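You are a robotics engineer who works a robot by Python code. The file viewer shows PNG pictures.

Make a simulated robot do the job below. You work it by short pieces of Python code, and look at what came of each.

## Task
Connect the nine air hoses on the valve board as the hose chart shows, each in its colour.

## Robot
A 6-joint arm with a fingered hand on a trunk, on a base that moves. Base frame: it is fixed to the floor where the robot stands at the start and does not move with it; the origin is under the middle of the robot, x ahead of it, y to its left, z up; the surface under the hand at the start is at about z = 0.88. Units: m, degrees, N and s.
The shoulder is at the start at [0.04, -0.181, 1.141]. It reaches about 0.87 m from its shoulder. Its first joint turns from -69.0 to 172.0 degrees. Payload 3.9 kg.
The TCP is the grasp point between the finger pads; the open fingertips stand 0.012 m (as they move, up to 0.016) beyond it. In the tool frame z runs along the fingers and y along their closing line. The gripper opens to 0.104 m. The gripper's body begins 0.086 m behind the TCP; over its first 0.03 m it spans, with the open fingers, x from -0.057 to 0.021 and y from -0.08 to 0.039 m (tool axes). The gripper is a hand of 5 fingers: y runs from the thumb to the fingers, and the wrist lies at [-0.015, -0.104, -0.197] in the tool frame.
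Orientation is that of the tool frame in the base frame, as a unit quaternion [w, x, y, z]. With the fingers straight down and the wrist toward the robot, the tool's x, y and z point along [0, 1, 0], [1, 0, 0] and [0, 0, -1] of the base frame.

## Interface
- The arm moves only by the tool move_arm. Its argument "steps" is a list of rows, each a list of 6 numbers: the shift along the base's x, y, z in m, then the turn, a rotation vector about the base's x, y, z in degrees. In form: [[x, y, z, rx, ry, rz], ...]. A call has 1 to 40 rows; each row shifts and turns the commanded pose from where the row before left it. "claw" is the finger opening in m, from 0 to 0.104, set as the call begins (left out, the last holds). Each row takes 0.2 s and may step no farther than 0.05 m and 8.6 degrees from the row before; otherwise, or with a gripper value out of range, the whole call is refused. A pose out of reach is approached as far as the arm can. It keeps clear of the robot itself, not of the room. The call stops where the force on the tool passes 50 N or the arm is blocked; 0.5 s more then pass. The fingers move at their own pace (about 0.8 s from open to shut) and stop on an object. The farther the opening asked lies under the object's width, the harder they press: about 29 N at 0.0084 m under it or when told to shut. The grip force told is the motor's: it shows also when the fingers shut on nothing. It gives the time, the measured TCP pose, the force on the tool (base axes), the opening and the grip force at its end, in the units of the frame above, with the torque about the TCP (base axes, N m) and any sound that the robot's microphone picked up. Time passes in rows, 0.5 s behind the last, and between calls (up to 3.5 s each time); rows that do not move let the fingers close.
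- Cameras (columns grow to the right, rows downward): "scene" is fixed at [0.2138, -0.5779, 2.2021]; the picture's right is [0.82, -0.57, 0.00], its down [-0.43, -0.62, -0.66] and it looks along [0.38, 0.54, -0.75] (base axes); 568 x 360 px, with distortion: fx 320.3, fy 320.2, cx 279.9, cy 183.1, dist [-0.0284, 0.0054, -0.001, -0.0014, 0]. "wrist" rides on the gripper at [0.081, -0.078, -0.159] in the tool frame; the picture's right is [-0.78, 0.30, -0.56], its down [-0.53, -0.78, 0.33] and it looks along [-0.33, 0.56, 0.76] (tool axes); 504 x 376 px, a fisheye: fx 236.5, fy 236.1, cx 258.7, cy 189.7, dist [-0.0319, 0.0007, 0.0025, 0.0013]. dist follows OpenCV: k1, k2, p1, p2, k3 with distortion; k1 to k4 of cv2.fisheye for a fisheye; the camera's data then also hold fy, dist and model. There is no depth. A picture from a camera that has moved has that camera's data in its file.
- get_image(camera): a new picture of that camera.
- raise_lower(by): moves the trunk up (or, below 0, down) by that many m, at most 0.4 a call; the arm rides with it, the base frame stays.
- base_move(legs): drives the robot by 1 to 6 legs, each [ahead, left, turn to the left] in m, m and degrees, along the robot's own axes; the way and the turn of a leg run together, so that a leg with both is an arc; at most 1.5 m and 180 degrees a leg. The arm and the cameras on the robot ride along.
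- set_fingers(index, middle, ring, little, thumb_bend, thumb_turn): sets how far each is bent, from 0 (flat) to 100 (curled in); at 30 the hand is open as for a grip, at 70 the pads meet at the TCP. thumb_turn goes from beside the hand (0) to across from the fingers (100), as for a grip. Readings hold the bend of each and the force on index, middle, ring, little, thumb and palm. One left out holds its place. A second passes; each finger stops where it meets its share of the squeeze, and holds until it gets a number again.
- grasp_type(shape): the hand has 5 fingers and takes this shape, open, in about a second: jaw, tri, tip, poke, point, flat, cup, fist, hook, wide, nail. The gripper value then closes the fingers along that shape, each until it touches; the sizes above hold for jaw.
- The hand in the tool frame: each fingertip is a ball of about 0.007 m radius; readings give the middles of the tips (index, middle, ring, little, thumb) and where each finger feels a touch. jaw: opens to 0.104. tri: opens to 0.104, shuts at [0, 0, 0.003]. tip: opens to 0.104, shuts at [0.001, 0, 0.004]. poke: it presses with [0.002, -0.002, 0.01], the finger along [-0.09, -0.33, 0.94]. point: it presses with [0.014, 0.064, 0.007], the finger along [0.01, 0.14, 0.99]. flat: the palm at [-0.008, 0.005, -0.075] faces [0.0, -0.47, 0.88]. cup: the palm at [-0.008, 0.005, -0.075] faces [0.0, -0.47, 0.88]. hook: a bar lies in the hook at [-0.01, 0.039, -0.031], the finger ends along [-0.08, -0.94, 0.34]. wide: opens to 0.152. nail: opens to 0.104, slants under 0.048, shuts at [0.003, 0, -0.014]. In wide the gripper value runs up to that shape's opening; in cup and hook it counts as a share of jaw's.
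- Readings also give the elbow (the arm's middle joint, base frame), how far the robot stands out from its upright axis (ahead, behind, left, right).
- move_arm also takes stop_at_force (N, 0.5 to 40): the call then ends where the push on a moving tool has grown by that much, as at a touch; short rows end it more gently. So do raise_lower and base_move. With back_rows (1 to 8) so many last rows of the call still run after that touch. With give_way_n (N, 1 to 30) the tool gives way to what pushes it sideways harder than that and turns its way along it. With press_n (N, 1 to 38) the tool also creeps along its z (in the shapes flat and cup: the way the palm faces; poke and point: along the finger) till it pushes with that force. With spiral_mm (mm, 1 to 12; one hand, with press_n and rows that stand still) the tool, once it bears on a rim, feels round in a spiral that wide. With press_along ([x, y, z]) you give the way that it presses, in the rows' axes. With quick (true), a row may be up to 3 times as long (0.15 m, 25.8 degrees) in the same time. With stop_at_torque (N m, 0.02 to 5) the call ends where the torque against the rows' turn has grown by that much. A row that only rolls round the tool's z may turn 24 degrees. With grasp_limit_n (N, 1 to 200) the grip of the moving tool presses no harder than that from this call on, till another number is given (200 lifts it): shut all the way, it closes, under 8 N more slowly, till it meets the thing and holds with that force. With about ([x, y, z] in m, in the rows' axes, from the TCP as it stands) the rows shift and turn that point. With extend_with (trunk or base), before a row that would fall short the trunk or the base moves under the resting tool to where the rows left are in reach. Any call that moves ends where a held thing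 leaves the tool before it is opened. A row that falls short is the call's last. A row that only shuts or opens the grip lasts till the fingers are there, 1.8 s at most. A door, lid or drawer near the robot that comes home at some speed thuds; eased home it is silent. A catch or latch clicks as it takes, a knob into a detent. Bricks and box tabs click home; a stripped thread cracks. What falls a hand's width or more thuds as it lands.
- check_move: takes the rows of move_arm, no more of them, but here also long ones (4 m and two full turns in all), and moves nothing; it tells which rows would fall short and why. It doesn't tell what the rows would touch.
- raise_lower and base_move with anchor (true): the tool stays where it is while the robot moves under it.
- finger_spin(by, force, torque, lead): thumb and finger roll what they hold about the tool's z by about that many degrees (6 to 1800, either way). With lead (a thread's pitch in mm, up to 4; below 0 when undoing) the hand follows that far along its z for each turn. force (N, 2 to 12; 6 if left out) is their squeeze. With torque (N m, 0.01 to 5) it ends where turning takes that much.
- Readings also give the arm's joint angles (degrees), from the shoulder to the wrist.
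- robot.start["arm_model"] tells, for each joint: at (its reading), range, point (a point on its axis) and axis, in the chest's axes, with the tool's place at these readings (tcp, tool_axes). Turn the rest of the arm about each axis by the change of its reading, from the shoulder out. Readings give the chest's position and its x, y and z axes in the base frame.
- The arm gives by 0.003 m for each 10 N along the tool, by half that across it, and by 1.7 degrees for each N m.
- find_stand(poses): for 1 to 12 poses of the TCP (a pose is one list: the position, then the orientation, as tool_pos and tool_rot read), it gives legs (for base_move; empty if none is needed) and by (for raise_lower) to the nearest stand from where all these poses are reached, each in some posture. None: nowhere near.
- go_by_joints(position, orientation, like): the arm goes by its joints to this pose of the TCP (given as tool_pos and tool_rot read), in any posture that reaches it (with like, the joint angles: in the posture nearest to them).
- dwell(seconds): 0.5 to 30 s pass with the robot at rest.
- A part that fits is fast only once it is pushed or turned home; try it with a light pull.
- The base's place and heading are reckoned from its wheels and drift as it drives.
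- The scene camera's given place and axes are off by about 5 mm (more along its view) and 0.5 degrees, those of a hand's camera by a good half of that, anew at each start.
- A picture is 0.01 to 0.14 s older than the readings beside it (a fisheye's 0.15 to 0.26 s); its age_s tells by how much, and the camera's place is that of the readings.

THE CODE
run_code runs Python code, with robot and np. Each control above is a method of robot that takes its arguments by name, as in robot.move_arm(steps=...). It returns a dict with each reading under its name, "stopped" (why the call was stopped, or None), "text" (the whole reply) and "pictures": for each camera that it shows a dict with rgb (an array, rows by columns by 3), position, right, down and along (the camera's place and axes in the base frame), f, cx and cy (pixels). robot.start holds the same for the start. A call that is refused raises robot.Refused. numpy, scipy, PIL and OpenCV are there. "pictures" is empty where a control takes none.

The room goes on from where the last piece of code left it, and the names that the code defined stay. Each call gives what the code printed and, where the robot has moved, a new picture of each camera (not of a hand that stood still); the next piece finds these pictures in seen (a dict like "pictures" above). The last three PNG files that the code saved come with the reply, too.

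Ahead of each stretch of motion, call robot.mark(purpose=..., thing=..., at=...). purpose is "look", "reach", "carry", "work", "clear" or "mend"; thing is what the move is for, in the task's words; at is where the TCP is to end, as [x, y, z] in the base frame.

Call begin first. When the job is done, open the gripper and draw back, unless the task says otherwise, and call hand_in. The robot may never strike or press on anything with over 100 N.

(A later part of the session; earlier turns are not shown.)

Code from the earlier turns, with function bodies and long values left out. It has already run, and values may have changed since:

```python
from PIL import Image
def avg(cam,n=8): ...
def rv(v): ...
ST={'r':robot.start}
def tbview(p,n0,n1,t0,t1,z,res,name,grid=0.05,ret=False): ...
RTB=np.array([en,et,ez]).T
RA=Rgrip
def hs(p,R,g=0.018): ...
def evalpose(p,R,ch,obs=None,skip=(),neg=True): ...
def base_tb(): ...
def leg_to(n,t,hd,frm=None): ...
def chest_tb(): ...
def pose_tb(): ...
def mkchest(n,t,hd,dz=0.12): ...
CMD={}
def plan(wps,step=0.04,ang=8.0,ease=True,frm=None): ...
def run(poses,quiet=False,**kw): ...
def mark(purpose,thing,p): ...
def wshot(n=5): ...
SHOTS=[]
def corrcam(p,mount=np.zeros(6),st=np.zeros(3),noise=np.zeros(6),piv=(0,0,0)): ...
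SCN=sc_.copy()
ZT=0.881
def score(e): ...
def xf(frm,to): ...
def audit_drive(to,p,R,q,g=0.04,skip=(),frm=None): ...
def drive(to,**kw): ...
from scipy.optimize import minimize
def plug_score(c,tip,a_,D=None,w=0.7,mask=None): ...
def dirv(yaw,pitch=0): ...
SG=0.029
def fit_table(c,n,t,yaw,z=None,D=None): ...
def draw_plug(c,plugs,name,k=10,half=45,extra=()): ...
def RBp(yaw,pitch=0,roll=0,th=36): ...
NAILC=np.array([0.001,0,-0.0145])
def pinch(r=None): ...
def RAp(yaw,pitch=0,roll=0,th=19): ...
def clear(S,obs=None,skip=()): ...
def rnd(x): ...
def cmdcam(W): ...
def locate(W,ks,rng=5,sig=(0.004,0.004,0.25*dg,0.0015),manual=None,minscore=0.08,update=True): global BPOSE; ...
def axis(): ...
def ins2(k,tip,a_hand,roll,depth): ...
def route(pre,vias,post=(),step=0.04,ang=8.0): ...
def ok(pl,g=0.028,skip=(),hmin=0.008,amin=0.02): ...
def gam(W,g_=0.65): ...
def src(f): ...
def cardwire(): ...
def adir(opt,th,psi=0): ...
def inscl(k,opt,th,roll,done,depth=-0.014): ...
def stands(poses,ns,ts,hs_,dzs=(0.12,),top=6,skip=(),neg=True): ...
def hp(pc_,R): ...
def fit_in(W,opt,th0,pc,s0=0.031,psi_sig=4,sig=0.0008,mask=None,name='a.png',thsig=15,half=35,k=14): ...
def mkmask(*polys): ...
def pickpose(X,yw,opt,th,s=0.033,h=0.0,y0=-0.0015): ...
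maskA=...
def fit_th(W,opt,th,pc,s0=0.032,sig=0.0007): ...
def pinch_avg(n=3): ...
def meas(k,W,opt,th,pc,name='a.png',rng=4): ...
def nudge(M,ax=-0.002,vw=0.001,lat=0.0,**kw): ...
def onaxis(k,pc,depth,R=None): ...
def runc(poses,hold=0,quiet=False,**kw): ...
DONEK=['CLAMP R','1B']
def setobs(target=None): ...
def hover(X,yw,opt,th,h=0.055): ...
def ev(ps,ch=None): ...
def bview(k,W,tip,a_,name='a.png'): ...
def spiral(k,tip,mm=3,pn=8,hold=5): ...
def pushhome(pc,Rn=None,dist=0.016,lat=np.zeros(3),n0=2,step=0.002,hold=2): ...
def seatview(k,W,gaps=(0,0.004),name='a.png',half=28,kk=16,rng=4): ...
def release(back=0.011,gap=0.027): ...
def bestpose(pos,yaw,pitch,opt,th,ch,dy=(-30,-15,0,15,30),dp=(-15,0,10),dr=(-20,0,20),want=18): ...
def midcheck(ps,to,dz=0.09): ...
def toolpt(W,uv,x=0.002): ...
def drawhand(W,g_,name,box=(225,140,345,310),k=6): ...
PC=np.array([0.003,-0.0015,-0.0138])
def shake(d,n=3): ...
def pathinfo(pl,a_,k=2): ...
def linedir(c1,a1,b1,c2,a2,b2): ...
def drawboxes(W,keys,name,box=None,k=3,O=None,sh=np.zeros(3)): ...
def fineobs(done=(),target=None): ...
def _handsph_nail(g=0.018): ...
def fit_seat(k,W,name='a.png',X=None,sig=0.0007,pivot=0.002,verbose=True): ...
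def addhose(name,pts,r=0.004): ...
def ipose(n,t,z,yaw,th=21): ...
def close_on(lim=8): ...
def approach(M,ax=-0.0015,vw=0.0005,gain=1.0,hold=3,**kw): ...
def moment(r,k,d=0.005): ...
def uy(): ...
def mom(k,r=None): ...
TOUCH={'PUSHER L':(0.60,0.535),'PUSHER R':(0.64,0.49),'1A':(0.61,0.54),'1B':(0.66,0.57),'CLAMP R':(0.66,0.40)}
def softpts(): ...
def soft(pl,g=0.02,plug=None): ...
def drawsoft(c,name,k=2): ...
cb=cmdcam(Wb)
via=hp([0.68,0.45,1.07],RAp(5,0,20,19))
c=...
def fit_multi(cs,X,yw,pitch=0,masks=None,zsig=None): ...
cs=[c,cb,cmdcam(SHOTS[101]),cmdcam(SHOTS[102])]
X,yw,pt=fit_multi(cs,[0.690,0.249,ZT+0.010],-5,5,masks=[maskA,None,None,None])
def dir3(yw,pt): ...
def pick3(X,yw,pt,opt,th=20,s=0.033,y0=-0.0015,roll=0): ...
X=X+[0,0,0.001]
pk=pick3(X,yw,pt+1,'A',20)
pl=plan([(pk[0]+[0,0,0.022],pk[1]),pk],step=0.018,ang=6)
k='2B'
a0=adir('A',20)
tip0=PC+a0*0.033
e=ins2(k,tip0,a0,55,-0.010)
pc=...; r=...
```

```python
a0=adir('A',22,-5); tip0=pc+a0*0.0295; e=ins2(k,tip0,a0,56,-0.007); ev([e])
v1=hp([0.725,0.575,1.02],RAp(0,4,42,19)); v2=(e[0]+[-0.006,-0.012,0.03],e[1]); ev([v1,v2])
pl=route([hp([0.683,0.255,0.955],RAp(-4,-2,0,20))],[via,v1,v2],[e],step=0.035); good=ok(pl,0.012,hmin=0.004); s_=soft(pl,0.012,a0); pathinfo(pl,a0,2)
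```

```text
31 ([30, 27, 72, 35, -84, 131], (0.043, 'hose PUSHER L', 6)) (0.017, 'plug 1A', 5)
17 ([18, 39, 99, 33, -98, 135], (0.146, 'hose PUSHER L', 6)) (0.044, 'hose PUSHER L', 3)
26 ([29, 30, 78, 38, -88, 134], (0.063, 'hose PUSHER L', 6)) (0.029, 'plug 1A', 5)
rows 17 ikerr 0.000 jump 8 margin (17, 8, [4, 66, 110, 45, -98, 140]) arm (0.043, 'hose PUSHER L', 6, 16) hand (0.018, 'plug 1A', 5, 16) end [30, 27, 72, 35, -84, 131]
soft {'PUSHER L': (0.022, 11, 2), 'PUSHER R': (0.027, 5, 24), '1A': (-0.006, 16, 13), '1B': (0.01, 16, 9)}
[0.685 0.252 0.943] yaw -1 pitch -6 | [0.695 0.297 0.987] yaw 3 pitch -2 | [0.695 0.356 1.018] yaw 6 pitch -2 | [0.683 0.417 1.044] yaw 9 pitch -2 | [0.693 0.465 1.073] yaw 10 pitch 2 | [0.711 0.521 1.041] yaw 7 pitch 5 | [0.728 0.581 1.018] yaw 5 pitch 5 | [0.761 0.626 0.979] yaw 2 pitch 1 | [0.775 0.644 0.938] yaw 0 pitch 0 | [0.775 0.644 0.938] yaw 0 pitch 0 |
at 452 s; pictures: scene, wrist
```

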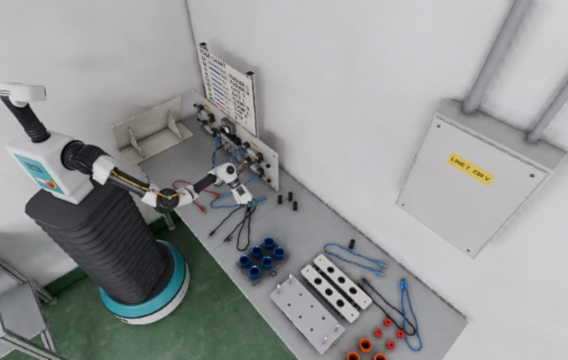

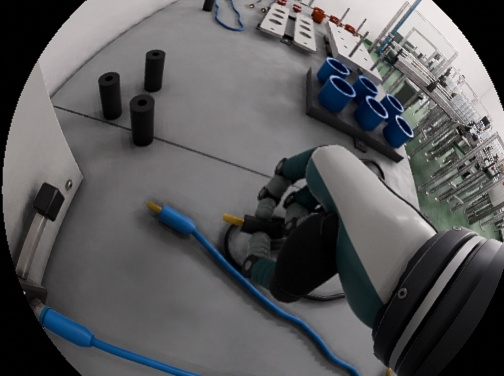

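```python
r=run(pl,hold=3); print(r['fingertips'][0],r['fingertips'][4]); W=wshot(5); pc=pinch()
locate(W,['2B','3B','4B','2A','3A','4A','CLAMP L'],update=True)
M=meas(k,W,'A',21,pc)
S=avg('scene',6); cs_=corrcam(S,SCN); tbview(gam(cs_,0.8),0.36,0.90,0.0,0.80,ZT+0.004,0.0008,'b.png')
```

```text
t 456.4 stop: None | tcp [0.7784 0.6556 0.9299] err mm [1.6 0.9 0.5] [ 0.  -0.3 -0.4] | F [-0.2 -0.3 -0.2] gap 0.0064 grip 16.2 ff [14.2, 0.0, 0.0, 0.1, 14.2, 0.0]
    {'mean force': [-0.18, -0.31, -0.28], 'touch': [[0.005, 0.006, -0.0146], None, None, None, [0.0021, -0.0071, -0.0142]]}
[0.0054, 0.009, -0.0137] [0.0025, -0.0124, -0.015]
board [ 0.8126  0.6441  0.4041 -0.0012] shift mm [ 0.8  0.3 -0.6] res px {'2B': 0.2, '3B': 0.3, '4B': 0.4, '2A': 0.1, '3A': 0.3, '4A': 0.7}
  th 21 psi -5.0 off [ 0.3 -0.1] s 30.1 score 6630 tip [31.4 -3.2 -3.4]
  collar 0.19 shift [-0.2  0.  -0. ] | tip-mouth ax -7.1 lat 0.6 view -0.5 l [-0.01  0.84  0.54] v [-0.    0.54 -0.84] plug dir [ 1.    -0.014  0.01 ]
at 456 s; pictures: scene, wrist, a.png, b.png
```

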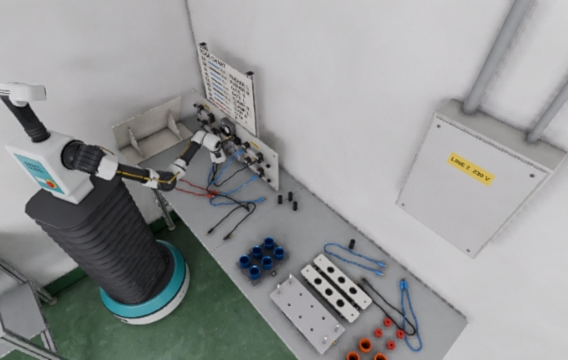

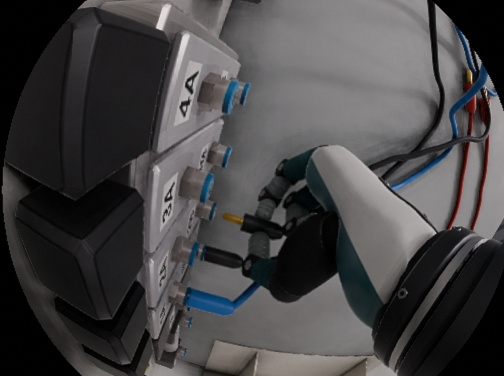

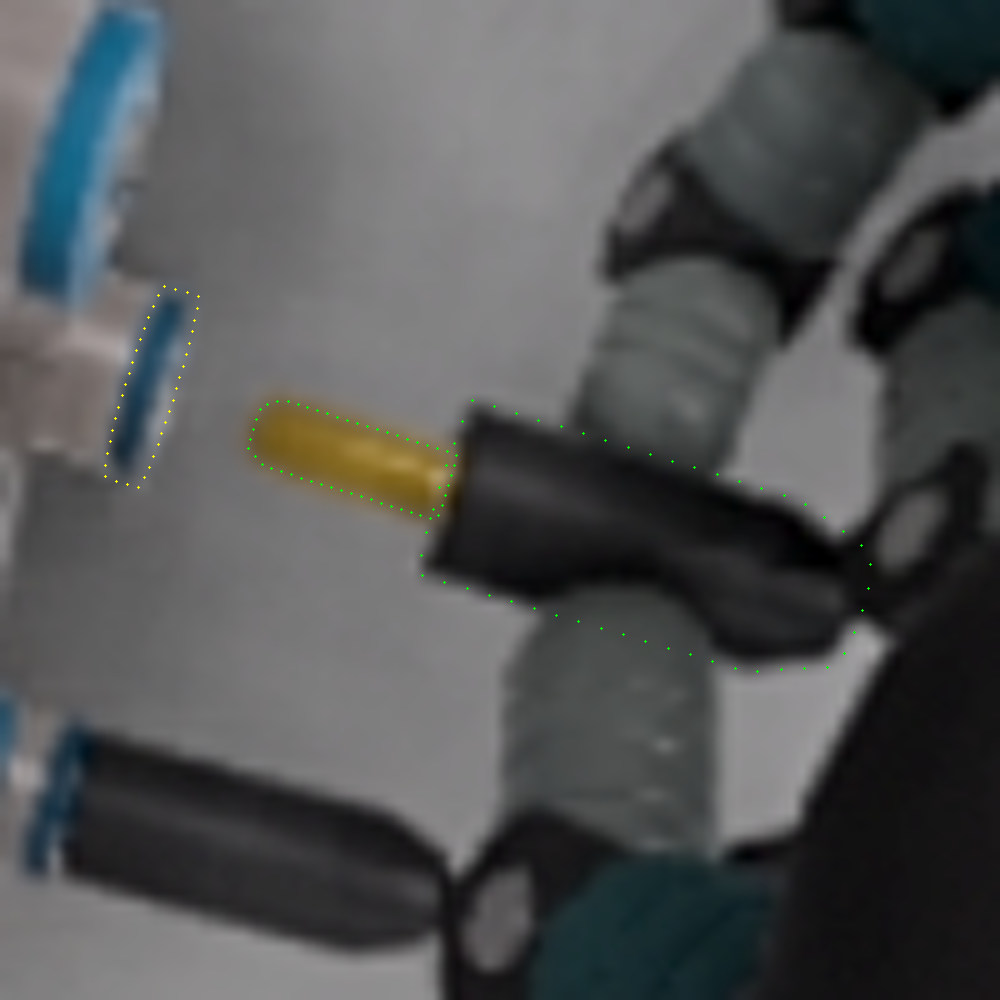

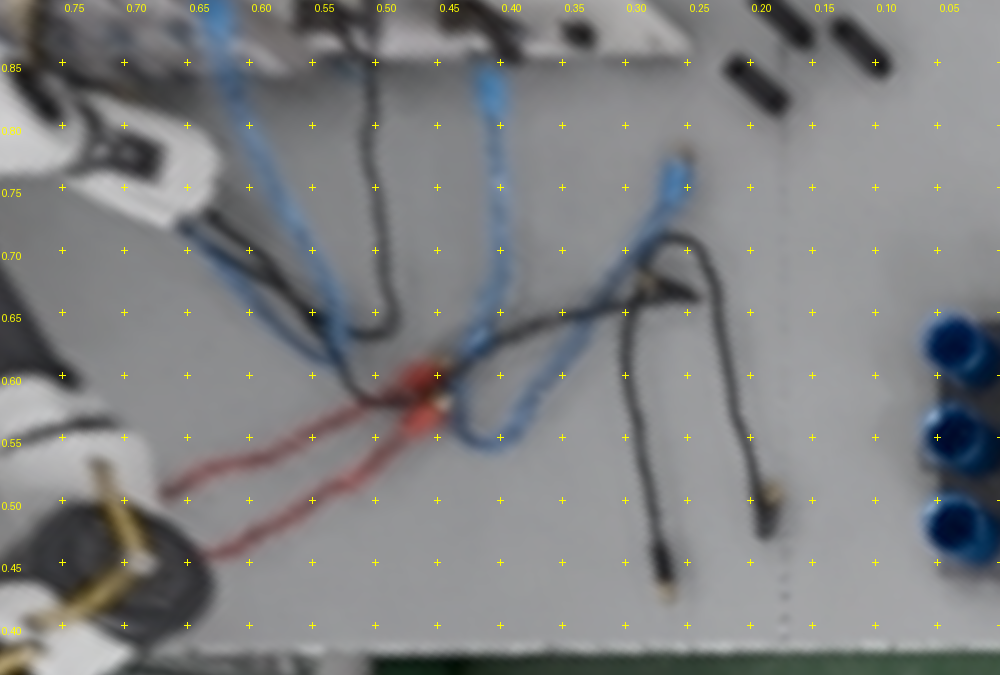

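```python
mark('work','black hose plug into port 2B',ins2(k,M['tip'],M['a'],56,0.015)[0])
r=approach(M,ax=-0.001,hold=1,grasp_limit_n=22,claw=0)
r=spiral(k,M['tip'],mm=3); mom(k)
W=wshot(5); pc=pinch(); tip,a_=fit_th(W,'A',21,pc); bview(k,W,tip,a_)
u,yv=uy()
for du,dy,dr in [(10,0,0),(10,2,0),(10,4,0),(10,2,-4),(10,2,4),(7,2,0)]:
    Rn=rv(axis()*dr)@rv(u*du+yv*dy)@CMD['R']; print(du,dy,dr,rnd(clear(hs(CMD['p']+CMD['R']@pc-Rn@pc+axis()*0.011,Rn,0.012))))
```

```text
t 457.2 stop: None | tcp [0.7839 0.6544 0.9295] err mm [ 0.9 -0.1  0.8] [-0.1 -0.1 -0.1] | F [-0.2 -0.5  0.5] gap 0.0063 grip 21.6 ff [20.3, 0.0, 0.0, 0.0, 20.2, 0.0]
    {'touch': [[0.0044, 0.006, -0.0155], None, None, None, [0.002, -0.0068, -0.0155]]}
t 461.7 stop: stopped in row 5: it sank and bears again, or is held from two sides; the commanded pose is now the measured o | tcp [0.7957 0.654  0.9267] err mm [12.3 -0.4 -2.2] [-0.1 -0.7 -0.8] | F [-5.2 -0.3  2.1] gap 0.0061 grip 22.4 ff [20.6, 0.1, 0.1, 0.0, 22.3, 0.0]
    {'mean force': [-3.15, -0.53, 0.18], 'touch': [[0.004, 0.0061, -0.0147], None, None, None, [0.0005, -0.0067, -0.0149]], 'the tool went since the first touch': [0.0053, -0.0004, -0.0005]}
depth [-0.9  0.2 -0.2] -> [11.2 -0.7 -2. ] [0.0039, 0.0092, -0.0144] [0.0003, -0.0126, -0.0157]
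  M u -0.062 y 0.015 | F ax -3.2 u -0.3 y -0.1 idx [0.0039, 0.0092, -0.0144] thb [0.0003, -0.0126, -0.0157]
  th 21 psi -7.0 off [ 0.3 -0.5] s 28.7 score 4028 tip [28.7 -4.3 -4.3]
10 0 0 (-0.004, 'board', 20)
10 2 0 (0.002, 'fit 2A', 6)
10 4 0 (0.003, 'fit 2A', 6)
10 2 -4 (0.001, 'fit 2A', 6)
10 2 4 (0.001, 'sol', 20)
7 2 0 (0.004, 'fit 2A', 6)
at 462 s; pictures: scene, wrist, a.png
```

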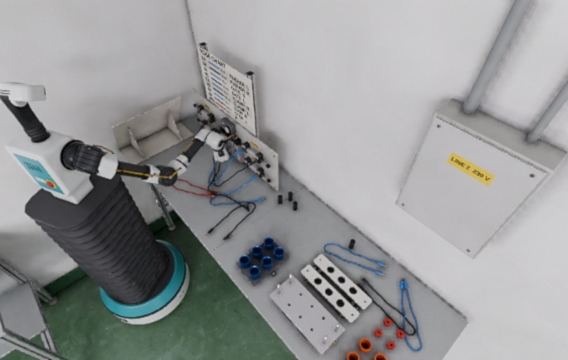

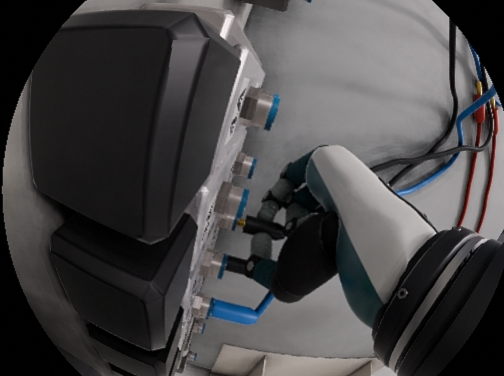

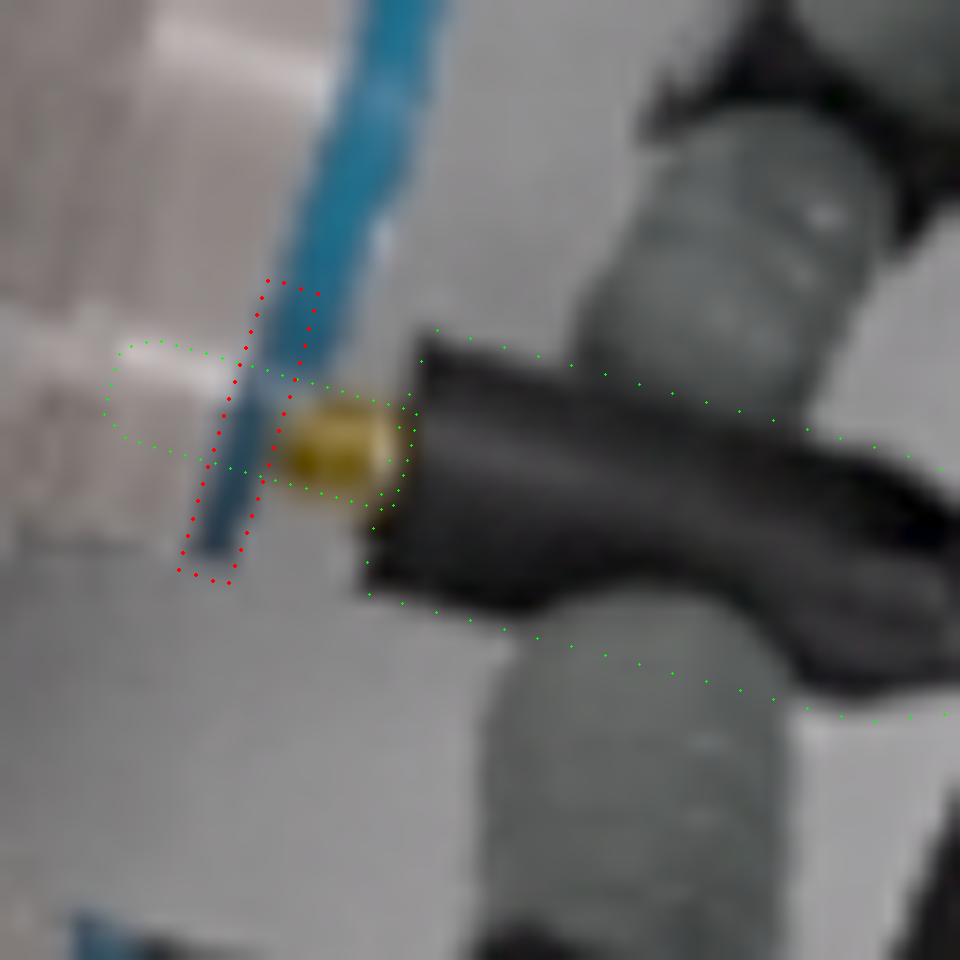

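```python
def push2(k,du=0,dy=0,dist=0.015,lat=(0,0),step=0.002,hold=3,frac=0.8,**kw):
    u_,y_=uy(); pc=pinch(); P0=CMD['p']+CMD['R']@pc; R0=CMD['R']; n=max(int(np.ceil(dist/step-1e-6)),int(np.ceil(np.hypot(du,dy)/3.5)),1); pl=[]
    for i in range(1,n+1):
        f=min(1,i/(n*frac)); R=rv((u_*du+y_*dy)*f)@R0; pl.append((P0+axis()*dist*i/n+(u_*lat[0]+y_*lat[1])*f-R@pc,R))
    r=runc(pl,hold=hold,**kw); mom(k); return r
r=push2(k,10,2.5,0.015,lat=(0,-0.0007),claw=0,grasp_limit_n=28)
W=wshot(5); W['meas']=pose_tb(); seatview(k,W,gaps=(0,))
```

```text
t 464.0 stop: None | tcp [0.8031 0.6534 0.9282] err mm [-8.1 -0.6  1.4] [0. 0. 0.] | F [-22.6   1.9   2.5] gap 0.0062 grip 28.2 ff [24.6, 0.0, 0.0, 0.0, 30.5, 0.0]
    {'mean force': [-22.55, -1.14, 3.29], 'touch': [[0.0024, 0.0059, -0.0151], None, None, None, [-0.0039, -0.0058, -0.0172]]}
  M u -0.093 y 0.038 | F ax -22.5 u -0.5 y -3.6 idx [0.0039, 0.0092, -0.0144] thb [-0.005, -0.0097, -0.0169]
at 464 s; pictures: scene, wrist, a.png
```

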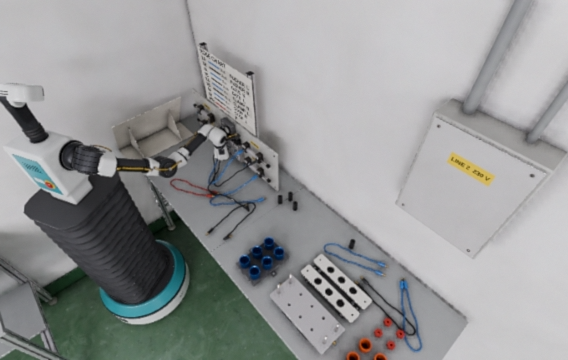

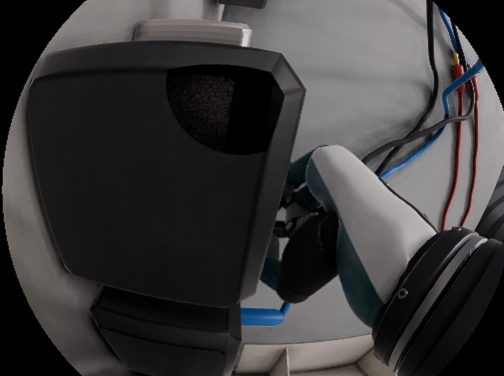

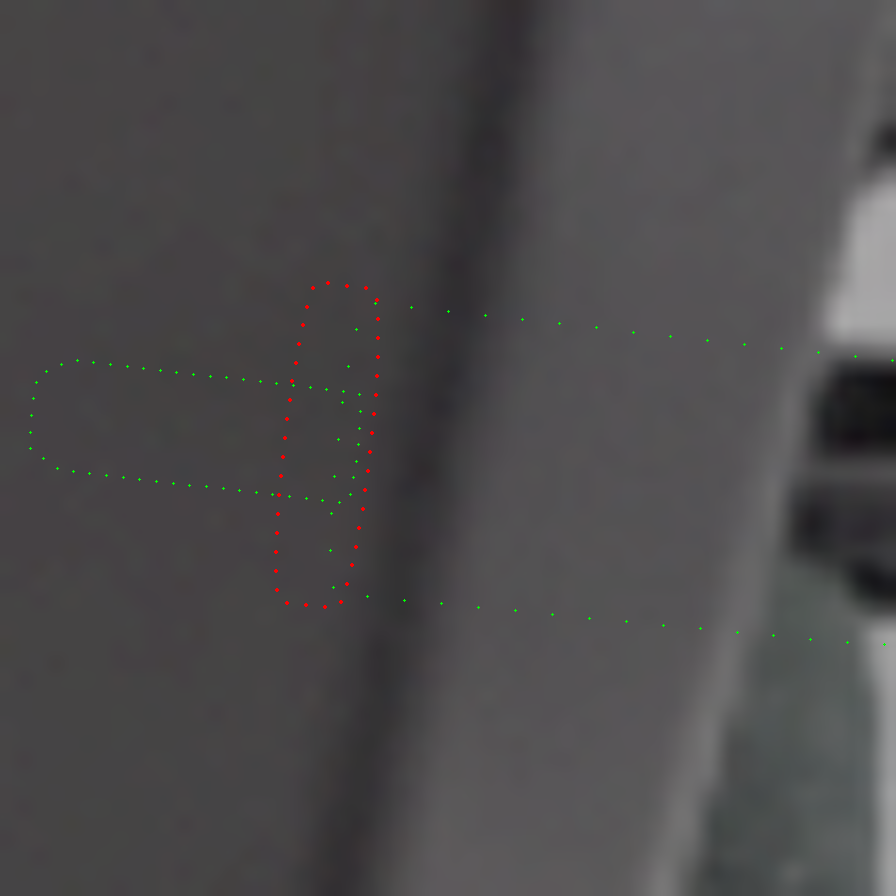

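```python
r=push2(k,0,1.0,0.001,lat=(-0.001,-0.0032),step=0.0005,frac=1)
```

```text
t 465.1 stop: None | tcp [0.8057 0.653  0.928 ] err mm [-6.7 -1.7 -2.1] [0. 0. 0.] | F [-16.5   0.3  -0.2] gap 0.0057 grip 28.1 ff [26.6, 0.1, 0.1, 0.0, 27.2, 0.0]
    {'mean force': [-17.26, -0.96, -0.59], 'touch': [[0.003, 0.006, -0.0151], None, None, None, [-0.0028, -0.0048, -0.0162]], 'heard': 'snap'}
  M u -0.063 y 0.013 | F ax -17.3 u 1.2 y -0.0 idx [0.0039, 0.0092, -0.0144] thb [-0.004, -0.0101, -0.0171]
at 465 s; pictures: scene, wrist
```

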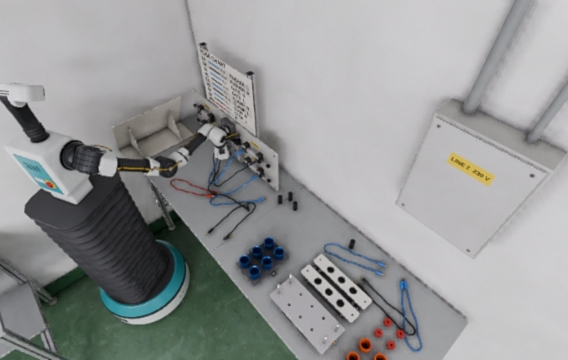

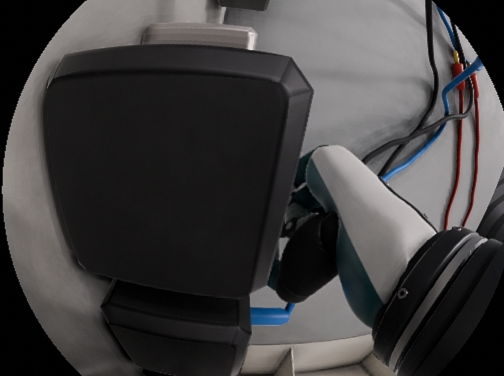

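```python
r=push2(k,0,1,0.0025,step=0.0013,hold=2)
def letgo(k,back=0.009,du=0,gap=0.026):
    u_,y_=uy(); pc=pinch(); P0=CMD['p']+CMD['R']@pc; R0=CMD['R']; pl=[]
    for i in range(1,4):
        R=rv(-u_*du*i/3)@R0; pl.append((P0-axis()*back*i/3-R@pc,R))
    mark('clear','hose plug in '+k,pl[-1][0]); runc(pl,quiet=True); r=runc([],hold=1,claw=gap)
    if k not in DONEK: DONEK.append(k)
    setobs(); return r
r=letgo(k,0.009,4)
TOUCH['2B']=(0.60,0.53,ZT+0.012)
R0=CMD['R']; p0=CMD['p']
pl=plan([(p0-R0[:,2]*0.018-axis()*0.004+[0,0,0.004],R0),hp([0.765,0.595,0.99],RAp(0,4,48,22))],step=0.02)
if ok(pl,0.026,skip=('plug 2B','fit 2B','hose 2B'),hmin=0.0):
    r=run(pl,hold=3); W=wshot(5); seatview(k,W,gaps=(0,))
    S=avg('scene',8); cs_=corrcam(S,SCN); tbview(gam(cs_,0.7),0.56,0.80,0.18,0.42,ZT+0.007,0.0003,'b.png',grid=0.02)
```

```text
t 466.2 stop: None | tcp [0.8081 0.6539 0.9299] err mm [-7.  -0.8 -0.3] [0. 0. 0.] | F [-20.4   0.2   0.3] gap 0.0057 grip 28.2 ff [26.8, 0.0, 0.0, 0.1, 27.6, 0.0]
    {'mean force': [-19.7, -1.61, -0.38], 'touch': [[0.0035, 0.0061, -0.0134], None, None, None, [-0.0029, -0.0047, -0.0165]]}
  M u -0.057 y -0.005 | F ax -19.8 u 0.8 y -0.0 idx [0.0039, 0.0092, -0.0144] thb [-0.004, -0.0101, -0.0171]
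t 469.4 stop: None | tcp [0.8058 0.6508 0.9314] err mm [-0.4 -4.1  0.8] [0. 0. 0.] | F [-0.7 -3.1  4. ] gap 0.027 grip 0.1 ff [0.0, 4.2, 0.0, 0.1, 0.0, 0.0]
    {'mean force': [-0.34, -0.75, 2.68], 'touch': [None, [-0.0097, 0.0038, -0.0227], None, None, None]}
rows 6 ikerr 0.000 jump 5 margin (27, 3, [27, 31, 81, 32, -88, 134]) arm (0.046, 'hose PUSHER L', 6, 0) hand (0.004, 'fit 2A', 5, 0) end [23, 33, 88, 31, -88, 132]
t 471.4 stop: None | tcp [0.7685 0.6036 0.9814] err mm [ 0.4 -0.7  1.6] [-0.   0.5  0.3] | F [-0.2 -0.3  0.6] gap 0.0272 grip 0.0 ff [0.0, 0.0, 0.0, 0.0, 0.1, 0.0]
    {'mean force': [0.32, 0.44, -0.01]}
at 471 s; pictures: scene, wrist, a.png, b.png
```

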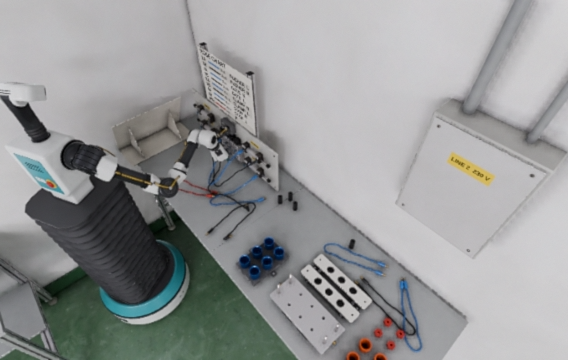

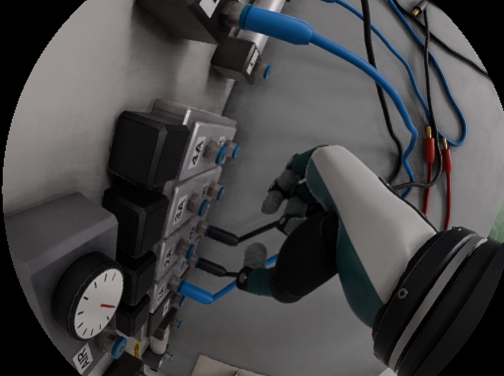

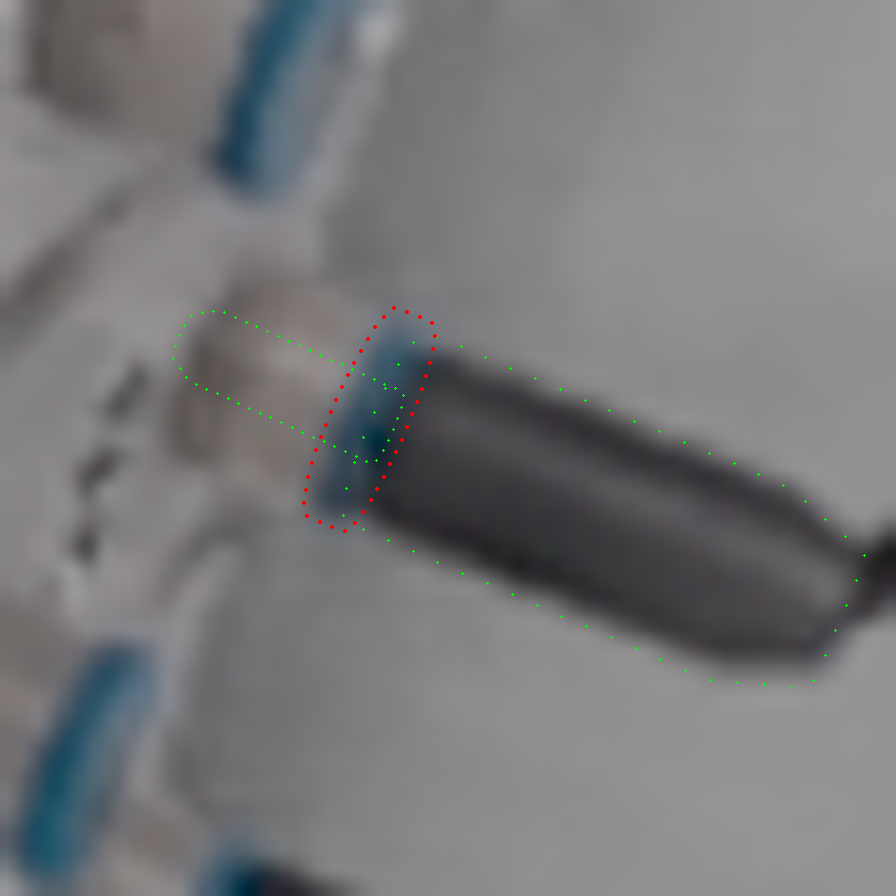

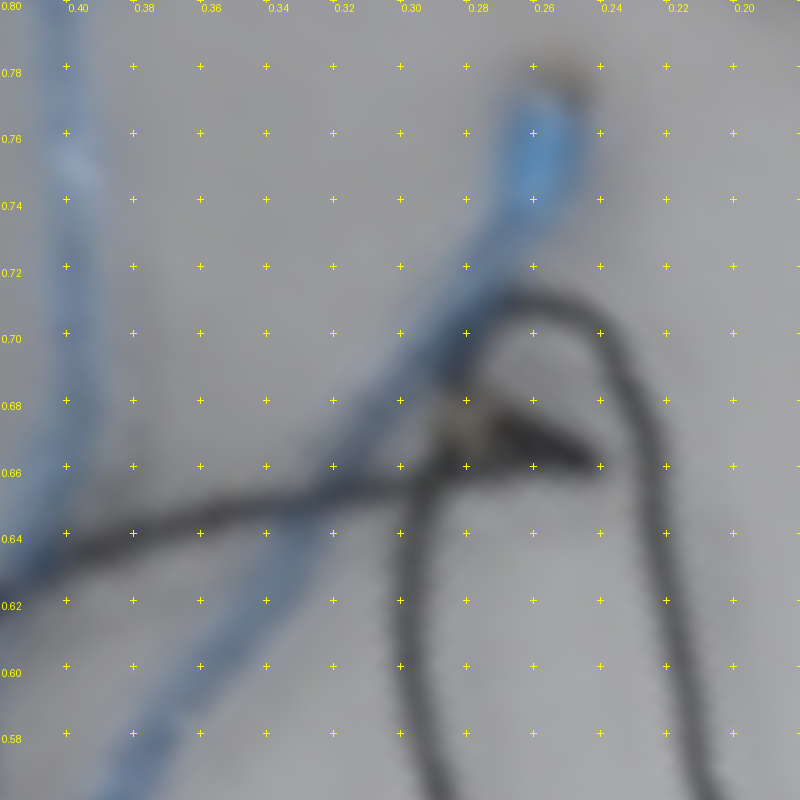

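```python
X=np.array([0.668,0.262,ZT+0.007]); 
for y_ in (10,30,45,62):
    ev([hover(X,y_,'A',20,h=0.05),pickpose(X,y_,'A',20)])
hv=hover(X+[-0.008,0,0],35,'A',20,h=0.055)
via3=hp([0.68,0.45,1.06],RAp(12,0,20,19)); ev([via3])
pl=route([],[hp([0.715,0.55,1.035],RAp(3,6,36,19)),via3,hv]); good=ok(pl,0.027); s_=soft(pl,0.027); pathinfo(pl,adir('A',19),2)
if good and s_>0.008:
    mark('reach','black hose plug for GATE L',hv[0]); r=run(pl,hold=3)
    W=wshot(6); c=cmdcam(W); tbview(gam(c,0.6),0.60,0.76,0.19,0.35,ZT+0.006,0.0002,'b.png',grid=0.02)
```

```text
-99 None (0.05, 'table', 0)
44 ([-19, 58, 81, 15, -63, 128], (0.102, 'table', 7)) (-0.0, 'table', 0)
-99 None (0.05, 'table', 0)
32 ([-34, 67, 81, 17, -41, 125], (0.102, 'table', 7)) (-0.0, 'table', 0)
-99 None (0.05, 'table', 0)
25 ([-41, 71, 77, 16, -23, 121], (0.102, 'table', 7)) (-0.0, 'table', 0)
-99 None (0.05, 'table', 0)
25 ([-40, 72, 73, 37, -9, 89], (0.106, 'table', 7)) (-0.0, 'table', 0)
-99 None (0.072, 'hose PUSHER L', 4)
Traceback (most recent call last):
  File "code251", line 6, in <module>
    pl=route([],[hp([0.715,0.55,1.035],RAp(3,6,36,19)),via3,hv]); good=ok(pl,0.027); s_=soft(pl,0.027); pathinfo(pl,adir('A',19),2)
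  File "code90", line 8, in route
    c=iks(p,R,ch); assert c,'no ik'
                          ^
AssertionError: no ik
at 471 s; pictures: none, as the robot has not moved
```

```python
print([(roll,rnd(inscl('GATE L','A',22,roll,DONEK,depth=-0.014))) for roll in (0,10,20,30,40,50,60)])
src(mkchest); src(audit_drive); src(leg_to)
P1=[hover(X,35,'A',20,h=0.05),pickpose(X,45,'A',20),pickpose(X,0,'A',20)]
PG=[ins2('GATE L',NAILC,adir('A',22),45,d) for d in (-0.045,-0.014)]
print('both'); stands(P1+PG,(0.0,0.04,0.085),(0.66,0.73,0.795),(0,10,20,28),dzs=(0.10,0.18,0.205),top=5)
print('pick'); stands(P1,(0.0,0.07),(0.66,0.73),(0,10,20),dzs=(0.18,),top=5)
print('gate'); stands(PG,(0.0,0.04,0.085),(0.73,0.795),(10,20,28,36,44),dzs=(0.18,),top=6)
```

```text
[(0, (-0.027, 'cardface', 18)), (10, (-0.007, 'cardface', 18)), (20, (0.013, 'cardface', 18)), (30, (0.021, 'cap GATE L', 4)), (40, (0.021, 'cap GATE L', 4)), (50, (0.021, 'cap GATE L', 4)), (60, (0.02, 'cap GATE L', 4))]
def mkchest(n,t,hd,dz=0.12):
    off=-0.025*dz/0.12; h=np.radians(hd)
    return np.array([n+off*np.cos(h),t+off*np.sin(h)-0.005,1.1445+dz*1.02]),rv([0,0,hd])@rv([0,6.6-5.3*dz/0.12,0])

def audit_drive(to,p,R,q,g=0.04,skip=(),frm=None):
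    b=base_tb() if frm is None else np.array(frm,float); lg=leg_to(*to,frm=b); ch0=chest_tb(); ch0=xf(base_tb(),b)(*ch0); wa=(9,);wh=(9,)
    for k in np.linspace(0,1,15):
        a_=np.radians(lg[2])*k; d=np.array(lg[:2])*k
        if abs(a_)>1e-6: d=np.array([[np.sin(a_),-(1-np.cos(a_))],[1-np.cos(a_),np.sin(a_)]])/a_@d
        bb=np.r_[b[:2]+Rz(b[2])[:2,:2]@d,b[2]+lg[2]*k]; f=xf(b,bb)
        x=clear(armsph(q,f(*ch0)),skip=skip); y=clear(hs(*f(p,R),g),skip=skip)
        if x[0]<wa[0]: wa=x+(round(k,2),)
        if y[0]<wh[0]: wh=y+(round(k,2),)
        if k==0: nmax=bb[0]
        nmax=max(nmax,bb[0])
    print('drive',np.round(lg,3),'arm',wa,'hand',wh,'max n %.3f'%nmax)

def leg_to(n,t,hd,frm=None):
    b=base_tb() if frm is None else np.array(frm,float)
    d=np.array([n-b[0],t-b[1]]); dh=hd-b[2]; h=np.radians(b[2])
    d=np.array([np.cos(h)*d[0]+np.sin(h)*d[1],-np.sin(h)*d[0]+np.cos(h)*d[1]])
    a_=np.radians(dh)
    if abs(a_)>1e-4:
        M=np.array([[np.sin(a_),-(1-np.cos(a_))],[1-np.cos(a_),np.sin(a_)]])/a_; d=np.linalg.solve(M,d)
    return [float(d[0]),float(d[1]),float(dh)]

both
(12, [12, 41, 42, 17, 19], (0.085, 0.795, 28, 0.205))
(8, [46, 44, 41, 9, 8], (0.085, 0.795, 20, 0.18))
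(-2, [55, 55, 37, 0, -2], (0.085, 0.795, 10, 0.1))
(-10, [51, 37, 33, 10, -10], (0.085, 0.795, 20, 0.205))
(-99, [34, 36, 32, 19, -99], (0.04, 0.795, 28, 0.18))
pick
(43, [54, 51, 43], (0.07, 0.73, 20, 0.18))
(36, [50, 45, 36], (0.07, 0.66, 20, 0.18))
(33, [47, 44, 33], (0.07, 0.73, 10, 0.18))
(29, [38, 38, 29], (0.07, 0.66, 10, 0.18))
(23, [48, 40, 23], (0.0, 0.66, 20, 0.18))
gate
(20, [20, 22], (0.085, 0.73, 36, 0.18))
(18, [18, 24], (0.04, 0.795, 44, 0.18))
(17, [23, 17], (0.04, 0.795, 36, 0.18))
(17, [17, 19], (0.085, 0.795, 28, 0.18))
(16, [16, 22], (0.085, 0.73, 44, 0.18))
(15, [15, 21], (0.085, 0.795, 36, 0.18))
at 471 s; pictures: none, as the robot has not moved
```

```python
to=(0.083,0.793,26.5); ch2=mkchest(*to,0.18); ev(P1+PG,ch2); print(midcheck((CMD['p'],CMD['R']),to,0.18))
mark('reach','black hose plug for GATE L',P1[0][0])
r=drive(to,anchor=True); ch=chest_tb()
hv=hover(X+[-0.008,0,0],35,'A',20,h=0.055); ev([hv]+PG)
b=bestpose([0.68,0.45,1.06],15,0,'A',19,ch,dy=(-10,0,10),dp=(-8,0,8),dr=(0,20,35)); print(b[:3]); via=b[3]
pl=route([],[hp([0.715,0.55,1.035],RAp(3,6,36,19)),via,hv]); good=ok(pl,0.027); s_=soft(pl,0.027); pathinfo(pl,adir('A',19),2)
if good and s_>0.008:
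    r=run(pl,hold=3)
    W=wshot(6); c=cmdcam(W); tbview(gam(c,0.6),0.60,0.76,0.19,0.35,ZT+0.006,0.0002,'b.png',grid=0.02)
```

```text
-99 None (0.05, 'table', 0)
37 ([-28, 65, 68, 36, -22, 88], (0.106, 'table', 7)) (-0.0, 'table', 0)
47 ([-9, 53, 68, 13, -64, 123], (0.102, 'table', 7)) (-0.0, 'table', 0)
15 ([52, -6, 57, -7, -92, 133], (0.07, 'cardface', 7)) (0.037, 'fit GATE L', 4)
17 ([59, -4, 43, -5, -85, 134], (0.069, 'cardface', 7)) (0.007, 'fit GATE L', 0)
[27, 28, 29, 30]
t 473.5 stop: None | tcp [0.7671 0.6003 0.9808] err mm None None | F [ 0.2 -0.1 -0.2] gap 0.0272 grip 0.0 ff [0.0, 0.0, 0.1, 0.0, 0.0, 0.0]
base [ 0.0847  0.7946 26.7   ]
-99 None (0.055, 'table', 0)
16 ([51, -6, 62, -8, -95, 133], (0.07, 'cardface', 7)) (0.037, 'fit GATE L', 4)
18 ([57, -4, 50, -6, -89, 133], (0.069, 'cardface', 7)) (0.007, 'fit GATE L', 0)
(11.6, 16, (5, 8, 0))
Traceback (most recent call last):
  File "code253", line 6, in <module>
    pl=route([],[hp([0.715,0.55,1.035],RAp(3,6,36,19)),via,hv]); good=ok(pl,0.027); s_=soft(pl,0.027); pathinfo(pl,adir('A',19),2)
  File "code90", line 8, in route
    c=iks(p,R,ch); assert c,'no ik'
                          ^
AssertionError: no ik
at 474 s; pictures: scene, wrist
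```

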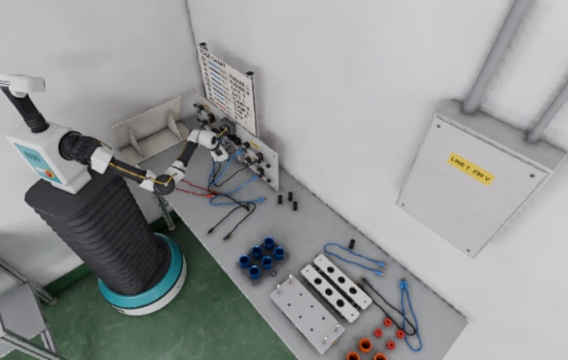

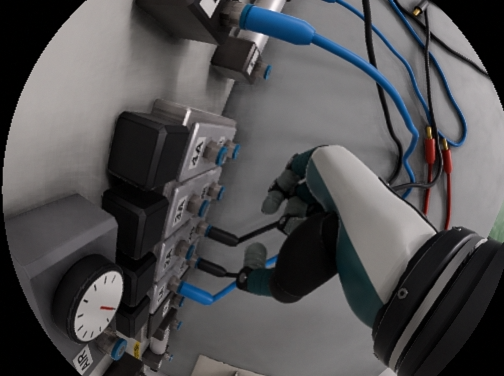

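```python
for y_ in (0,15,30,45,60):
    print(y_,[[score(evalpose(*hp(X+[-0.008,0,h],RA(y_,th,0)),ch)) for h in (0.025,0.04,0.055)] for th in (20,12)])
```

```text
0 [[38, 33, -99], [41, 41, 12]]
15 [[23, -99, -99], [38, 23, -99]]
30 [[-99, -99, -99], [-99, -99, -99]]
45 [[-99, -99, -99], [-99, -99, -99]]
60 [[7, -99, -99], [-99, -99, -99]]
at 474 s; pictures: none, as the robot has not moved
```

```python
for hd in (20,16,12):
    ch2=mkchest(0.083,0.793,hd,0.18)
    print(hd,[[score(evalpose(*hp(X+[-0.008,0,h],RA(y_,20,0)),ch2)) for h in (0.0,0.055,0.10)] for y_ in (0,30,60)])
up1=hp([0.725,0.585,1.065],RAp(10,8,36,19)); ev([up1])
to=(0.083,0.793,14); f=xf(base_tb(),to); ch2=mkchest(*to,0.18); q1=evalpose(*up1,ch)[0]
audit_drive(to,*up1,q1,0.027); print(f(*up1)[0]); soft([xf(base_tb(),(0.083,0.793,h))(*up1) for h in (26,23,20,17,14)],0.027)
```

```text
20 [[43, 41, 36], [48, 48, -99], [41, 46, -99]]
16 [[38, 41, 34], [45, 55, 58], [38, 49, 55]]
12 [[33, 42, 35], [41, 52, 54], [34, 45, 52]]
21 ([13, 53, 106, 43, -93, 129], (0.171, 'chart', 6)) (0.056, 'hose PUSHER L', 2)
drive [-2.00e-03 -1.00e-03 -1.27e+01] arm (0.1713490298722058, 'chart', 6, np.float64(0.0)) hand (0.03859347339211072, 'hose PUSHER L', 2, np.float64(0.29)) max n 0.085
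[0.66521705 0.45462346 1.05312148]
soft {}
at 474 s; pictures: none, as the robot has not moved
```

```python
pl=plan([up1]); 
if ok(pl,0.027) and soft(pl,0.027)>0.005:
    run(pl,quiet=True); drive((0.0847,0.7946,16.5)); ch=chest_tb()
    hv=hover(X+[-0.004,0,0],35,'A',20,h=0.055)
    pl=route([],[hp([0.66,0.36,1.02],RAp(20,2,12,20)),hv]); good=ok(pl,0.027); s_=soft(pl,0.027); pathinfo(pl,adir('A',19),2)
    if good and s_>0.008:
        r=run(pl,hold=3)
        W=wshot(6); c=cmdcam(W); tbview(gam(c,0.6),0.60,0.78,0.19,0.37,ZT+0.006,0.0002,'b.png',grid=0.02)
```

```text
rows 4 ikerr 0.000 jump 5 margin (22, 3, [13, 53, 106, 43, -93, 129]) arm (0.116, 'hose PUSHER L', 6, 0) hand (0.037, 'hose PUSHER L', 3, 0) end [13, 53, 106, 43, -93, 129]
soft {'PUSHER L': (0.027, 0, 3)}
t 475.9 stop: None | tcp [0.68   0.4815 1.0538] err mm None None | F [-0.6 -1.8 -0.1] gap 0.0272 grip 0.1 ff [0.0, 0.0, 0.0, 0.1, 0.0, 0.0]
base [ 0.081  0.795 16.7  ]
rows 9 ikerr 0.000 jump 8 margin (25, 0, [9, 56, 106, 44, -90, 127]) arm (0.161, 'table', 7, 8) hand (0.055, 'table', 0, 8) end [-12, 64, 79, 31, -44, 88]
soft {}
[0.673 0.456 1.058] yaw 3 pitch 8 | [0.662 0.398 1.038] yaw 11 pitch 5 | [0.661 0.352 1.013] yaw 22 pitch 3 | [0.663 0.295 0.973] yaw 32 pitch 1 | [0.656 0.256 0.943] yaw 35 pitch 1 | [0.656 0.256 0.943] yaw 35 pitch 1 | 
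t 478.4 stop: None | tcp [0.6607 0.258  0.9304] err mm [2.4 1.8 1.4] [-0.2 -0.2 -0.1] | F [-0.2 -0.1 -0.3] gap 0.0272 grip 0.0 ff [0.0, 0.0, 0.0, 0.0, 0.1, 0.0]
    {'mean force': [0.19, -0.05, -0.13]}
at 478 s; pictures: scene, wrist, b.png
```

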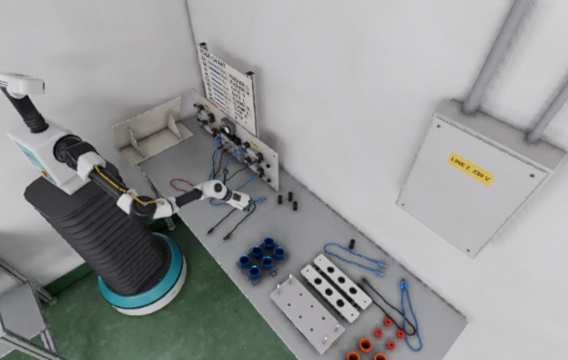

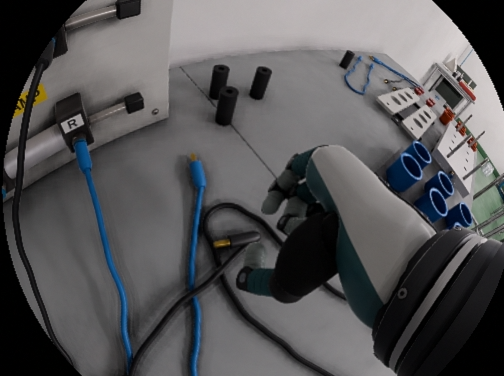

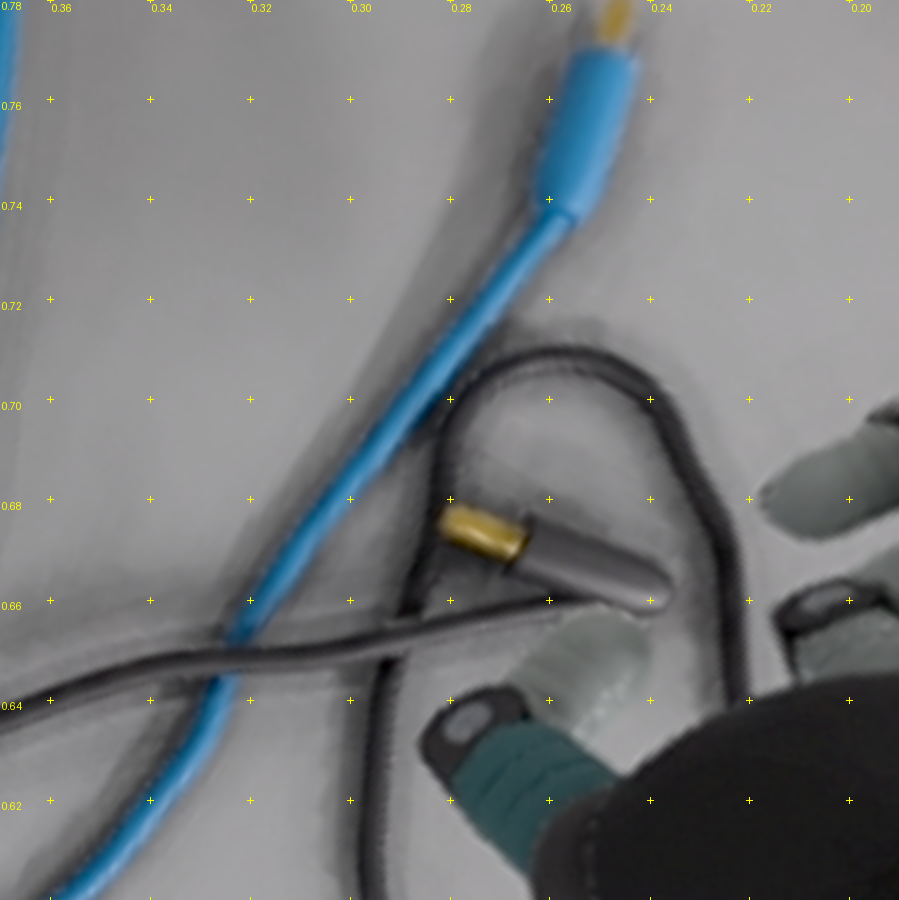

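```python
X,yw,sc=fit_table(c,0.667,0.254,72); print(X,yw,sc); rear=X-dirv(yw)*0.016; print(rear)
ft=np.array(ST['r']['fingertips'][4])+[0,0.0015,0]; print(ft, ST['r']['fingertips'][0])
def tpose(P,yaw,th=20): R=RA(yaw,th,0); return np.array(P)-R@ft,R
def arcp(ang,rad,z): return np.r_[(rear+dirv(ang)*rad)[:2],ZT+z]
a1=yw+15
dn=[tpose(arcp(a1,0.035,0.03),35),tpose(arcp(a1,0.035,0.0088),35)]
sw=[tpose(arcp(a1-15,0.034,0.0088),33),tpose(arcp(a1-33,0.032,0.0088),27),tpose(arcp(a1-50,0.030,0.0088),20)]
pl1=plan(dn,step=0.016); good=ok(pl1,0.024,skip=('table',))
if good:
    mark('work','unfold the black plug from its hose',sw[-1][0])
    r=run(pl1,claw=0.024,hold=1)
    if max(r['finger forces'])<2.5:
        r=run(plan(sw,step=0.009,ang=5),hold=3)
    W=wshot(6); c=cmdcam(W); tbview(gam(c,0.6),0.60,0.76,0.18,0.34,ZT+0.006,0.0002,'b.png',grid=0.02)
```

```text
[0.66615214 0.25539771 0.888     ] 71.2349268696083 4101.139116195134
[0.66100512 0.24024818 0.888     ]
[ 0.0017 -0.0196 -0.016 ] [0.002, 0.0197, -0.0142]
rows 5 ikerr 0.000 jump 6 margin (53, 4, [3, 50, 65, 24, -43, 74]) arm (0.163, 'hose PUSHER R', 7, 4) hand (0.088, 'hose PUSHER R', 20, 4) end [3, 50, 65, 24, -43, 74]
t 479.9 stop: None | tcp [0.6779 0.2609 0.8799] err mm [ 0.2 -0.5  5.7] [ 0.2 -0.1  0.1] | F [-2.1 -0.1  9.6] gap 0.0229 grip 0.0 ff [0.0, 0.1, 0.0, 0.0, 0.1, 0.0]
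t 481.8 stop: None | tcp [0.6966 0.2428 0.8787] err mm [1.  1.9 4.5] [ 0.5 -0.2  0.2] | F [-4.2  4.2 11.7] gap 0.024 grip 0.1 ff [0.0, 0.0, 0.0, 0.0, 0.1, 0.0]
    {'mean force': [-4.87, 3.71, 12.72]}
at 482 s; pictures: scene, wrist, b.png
```

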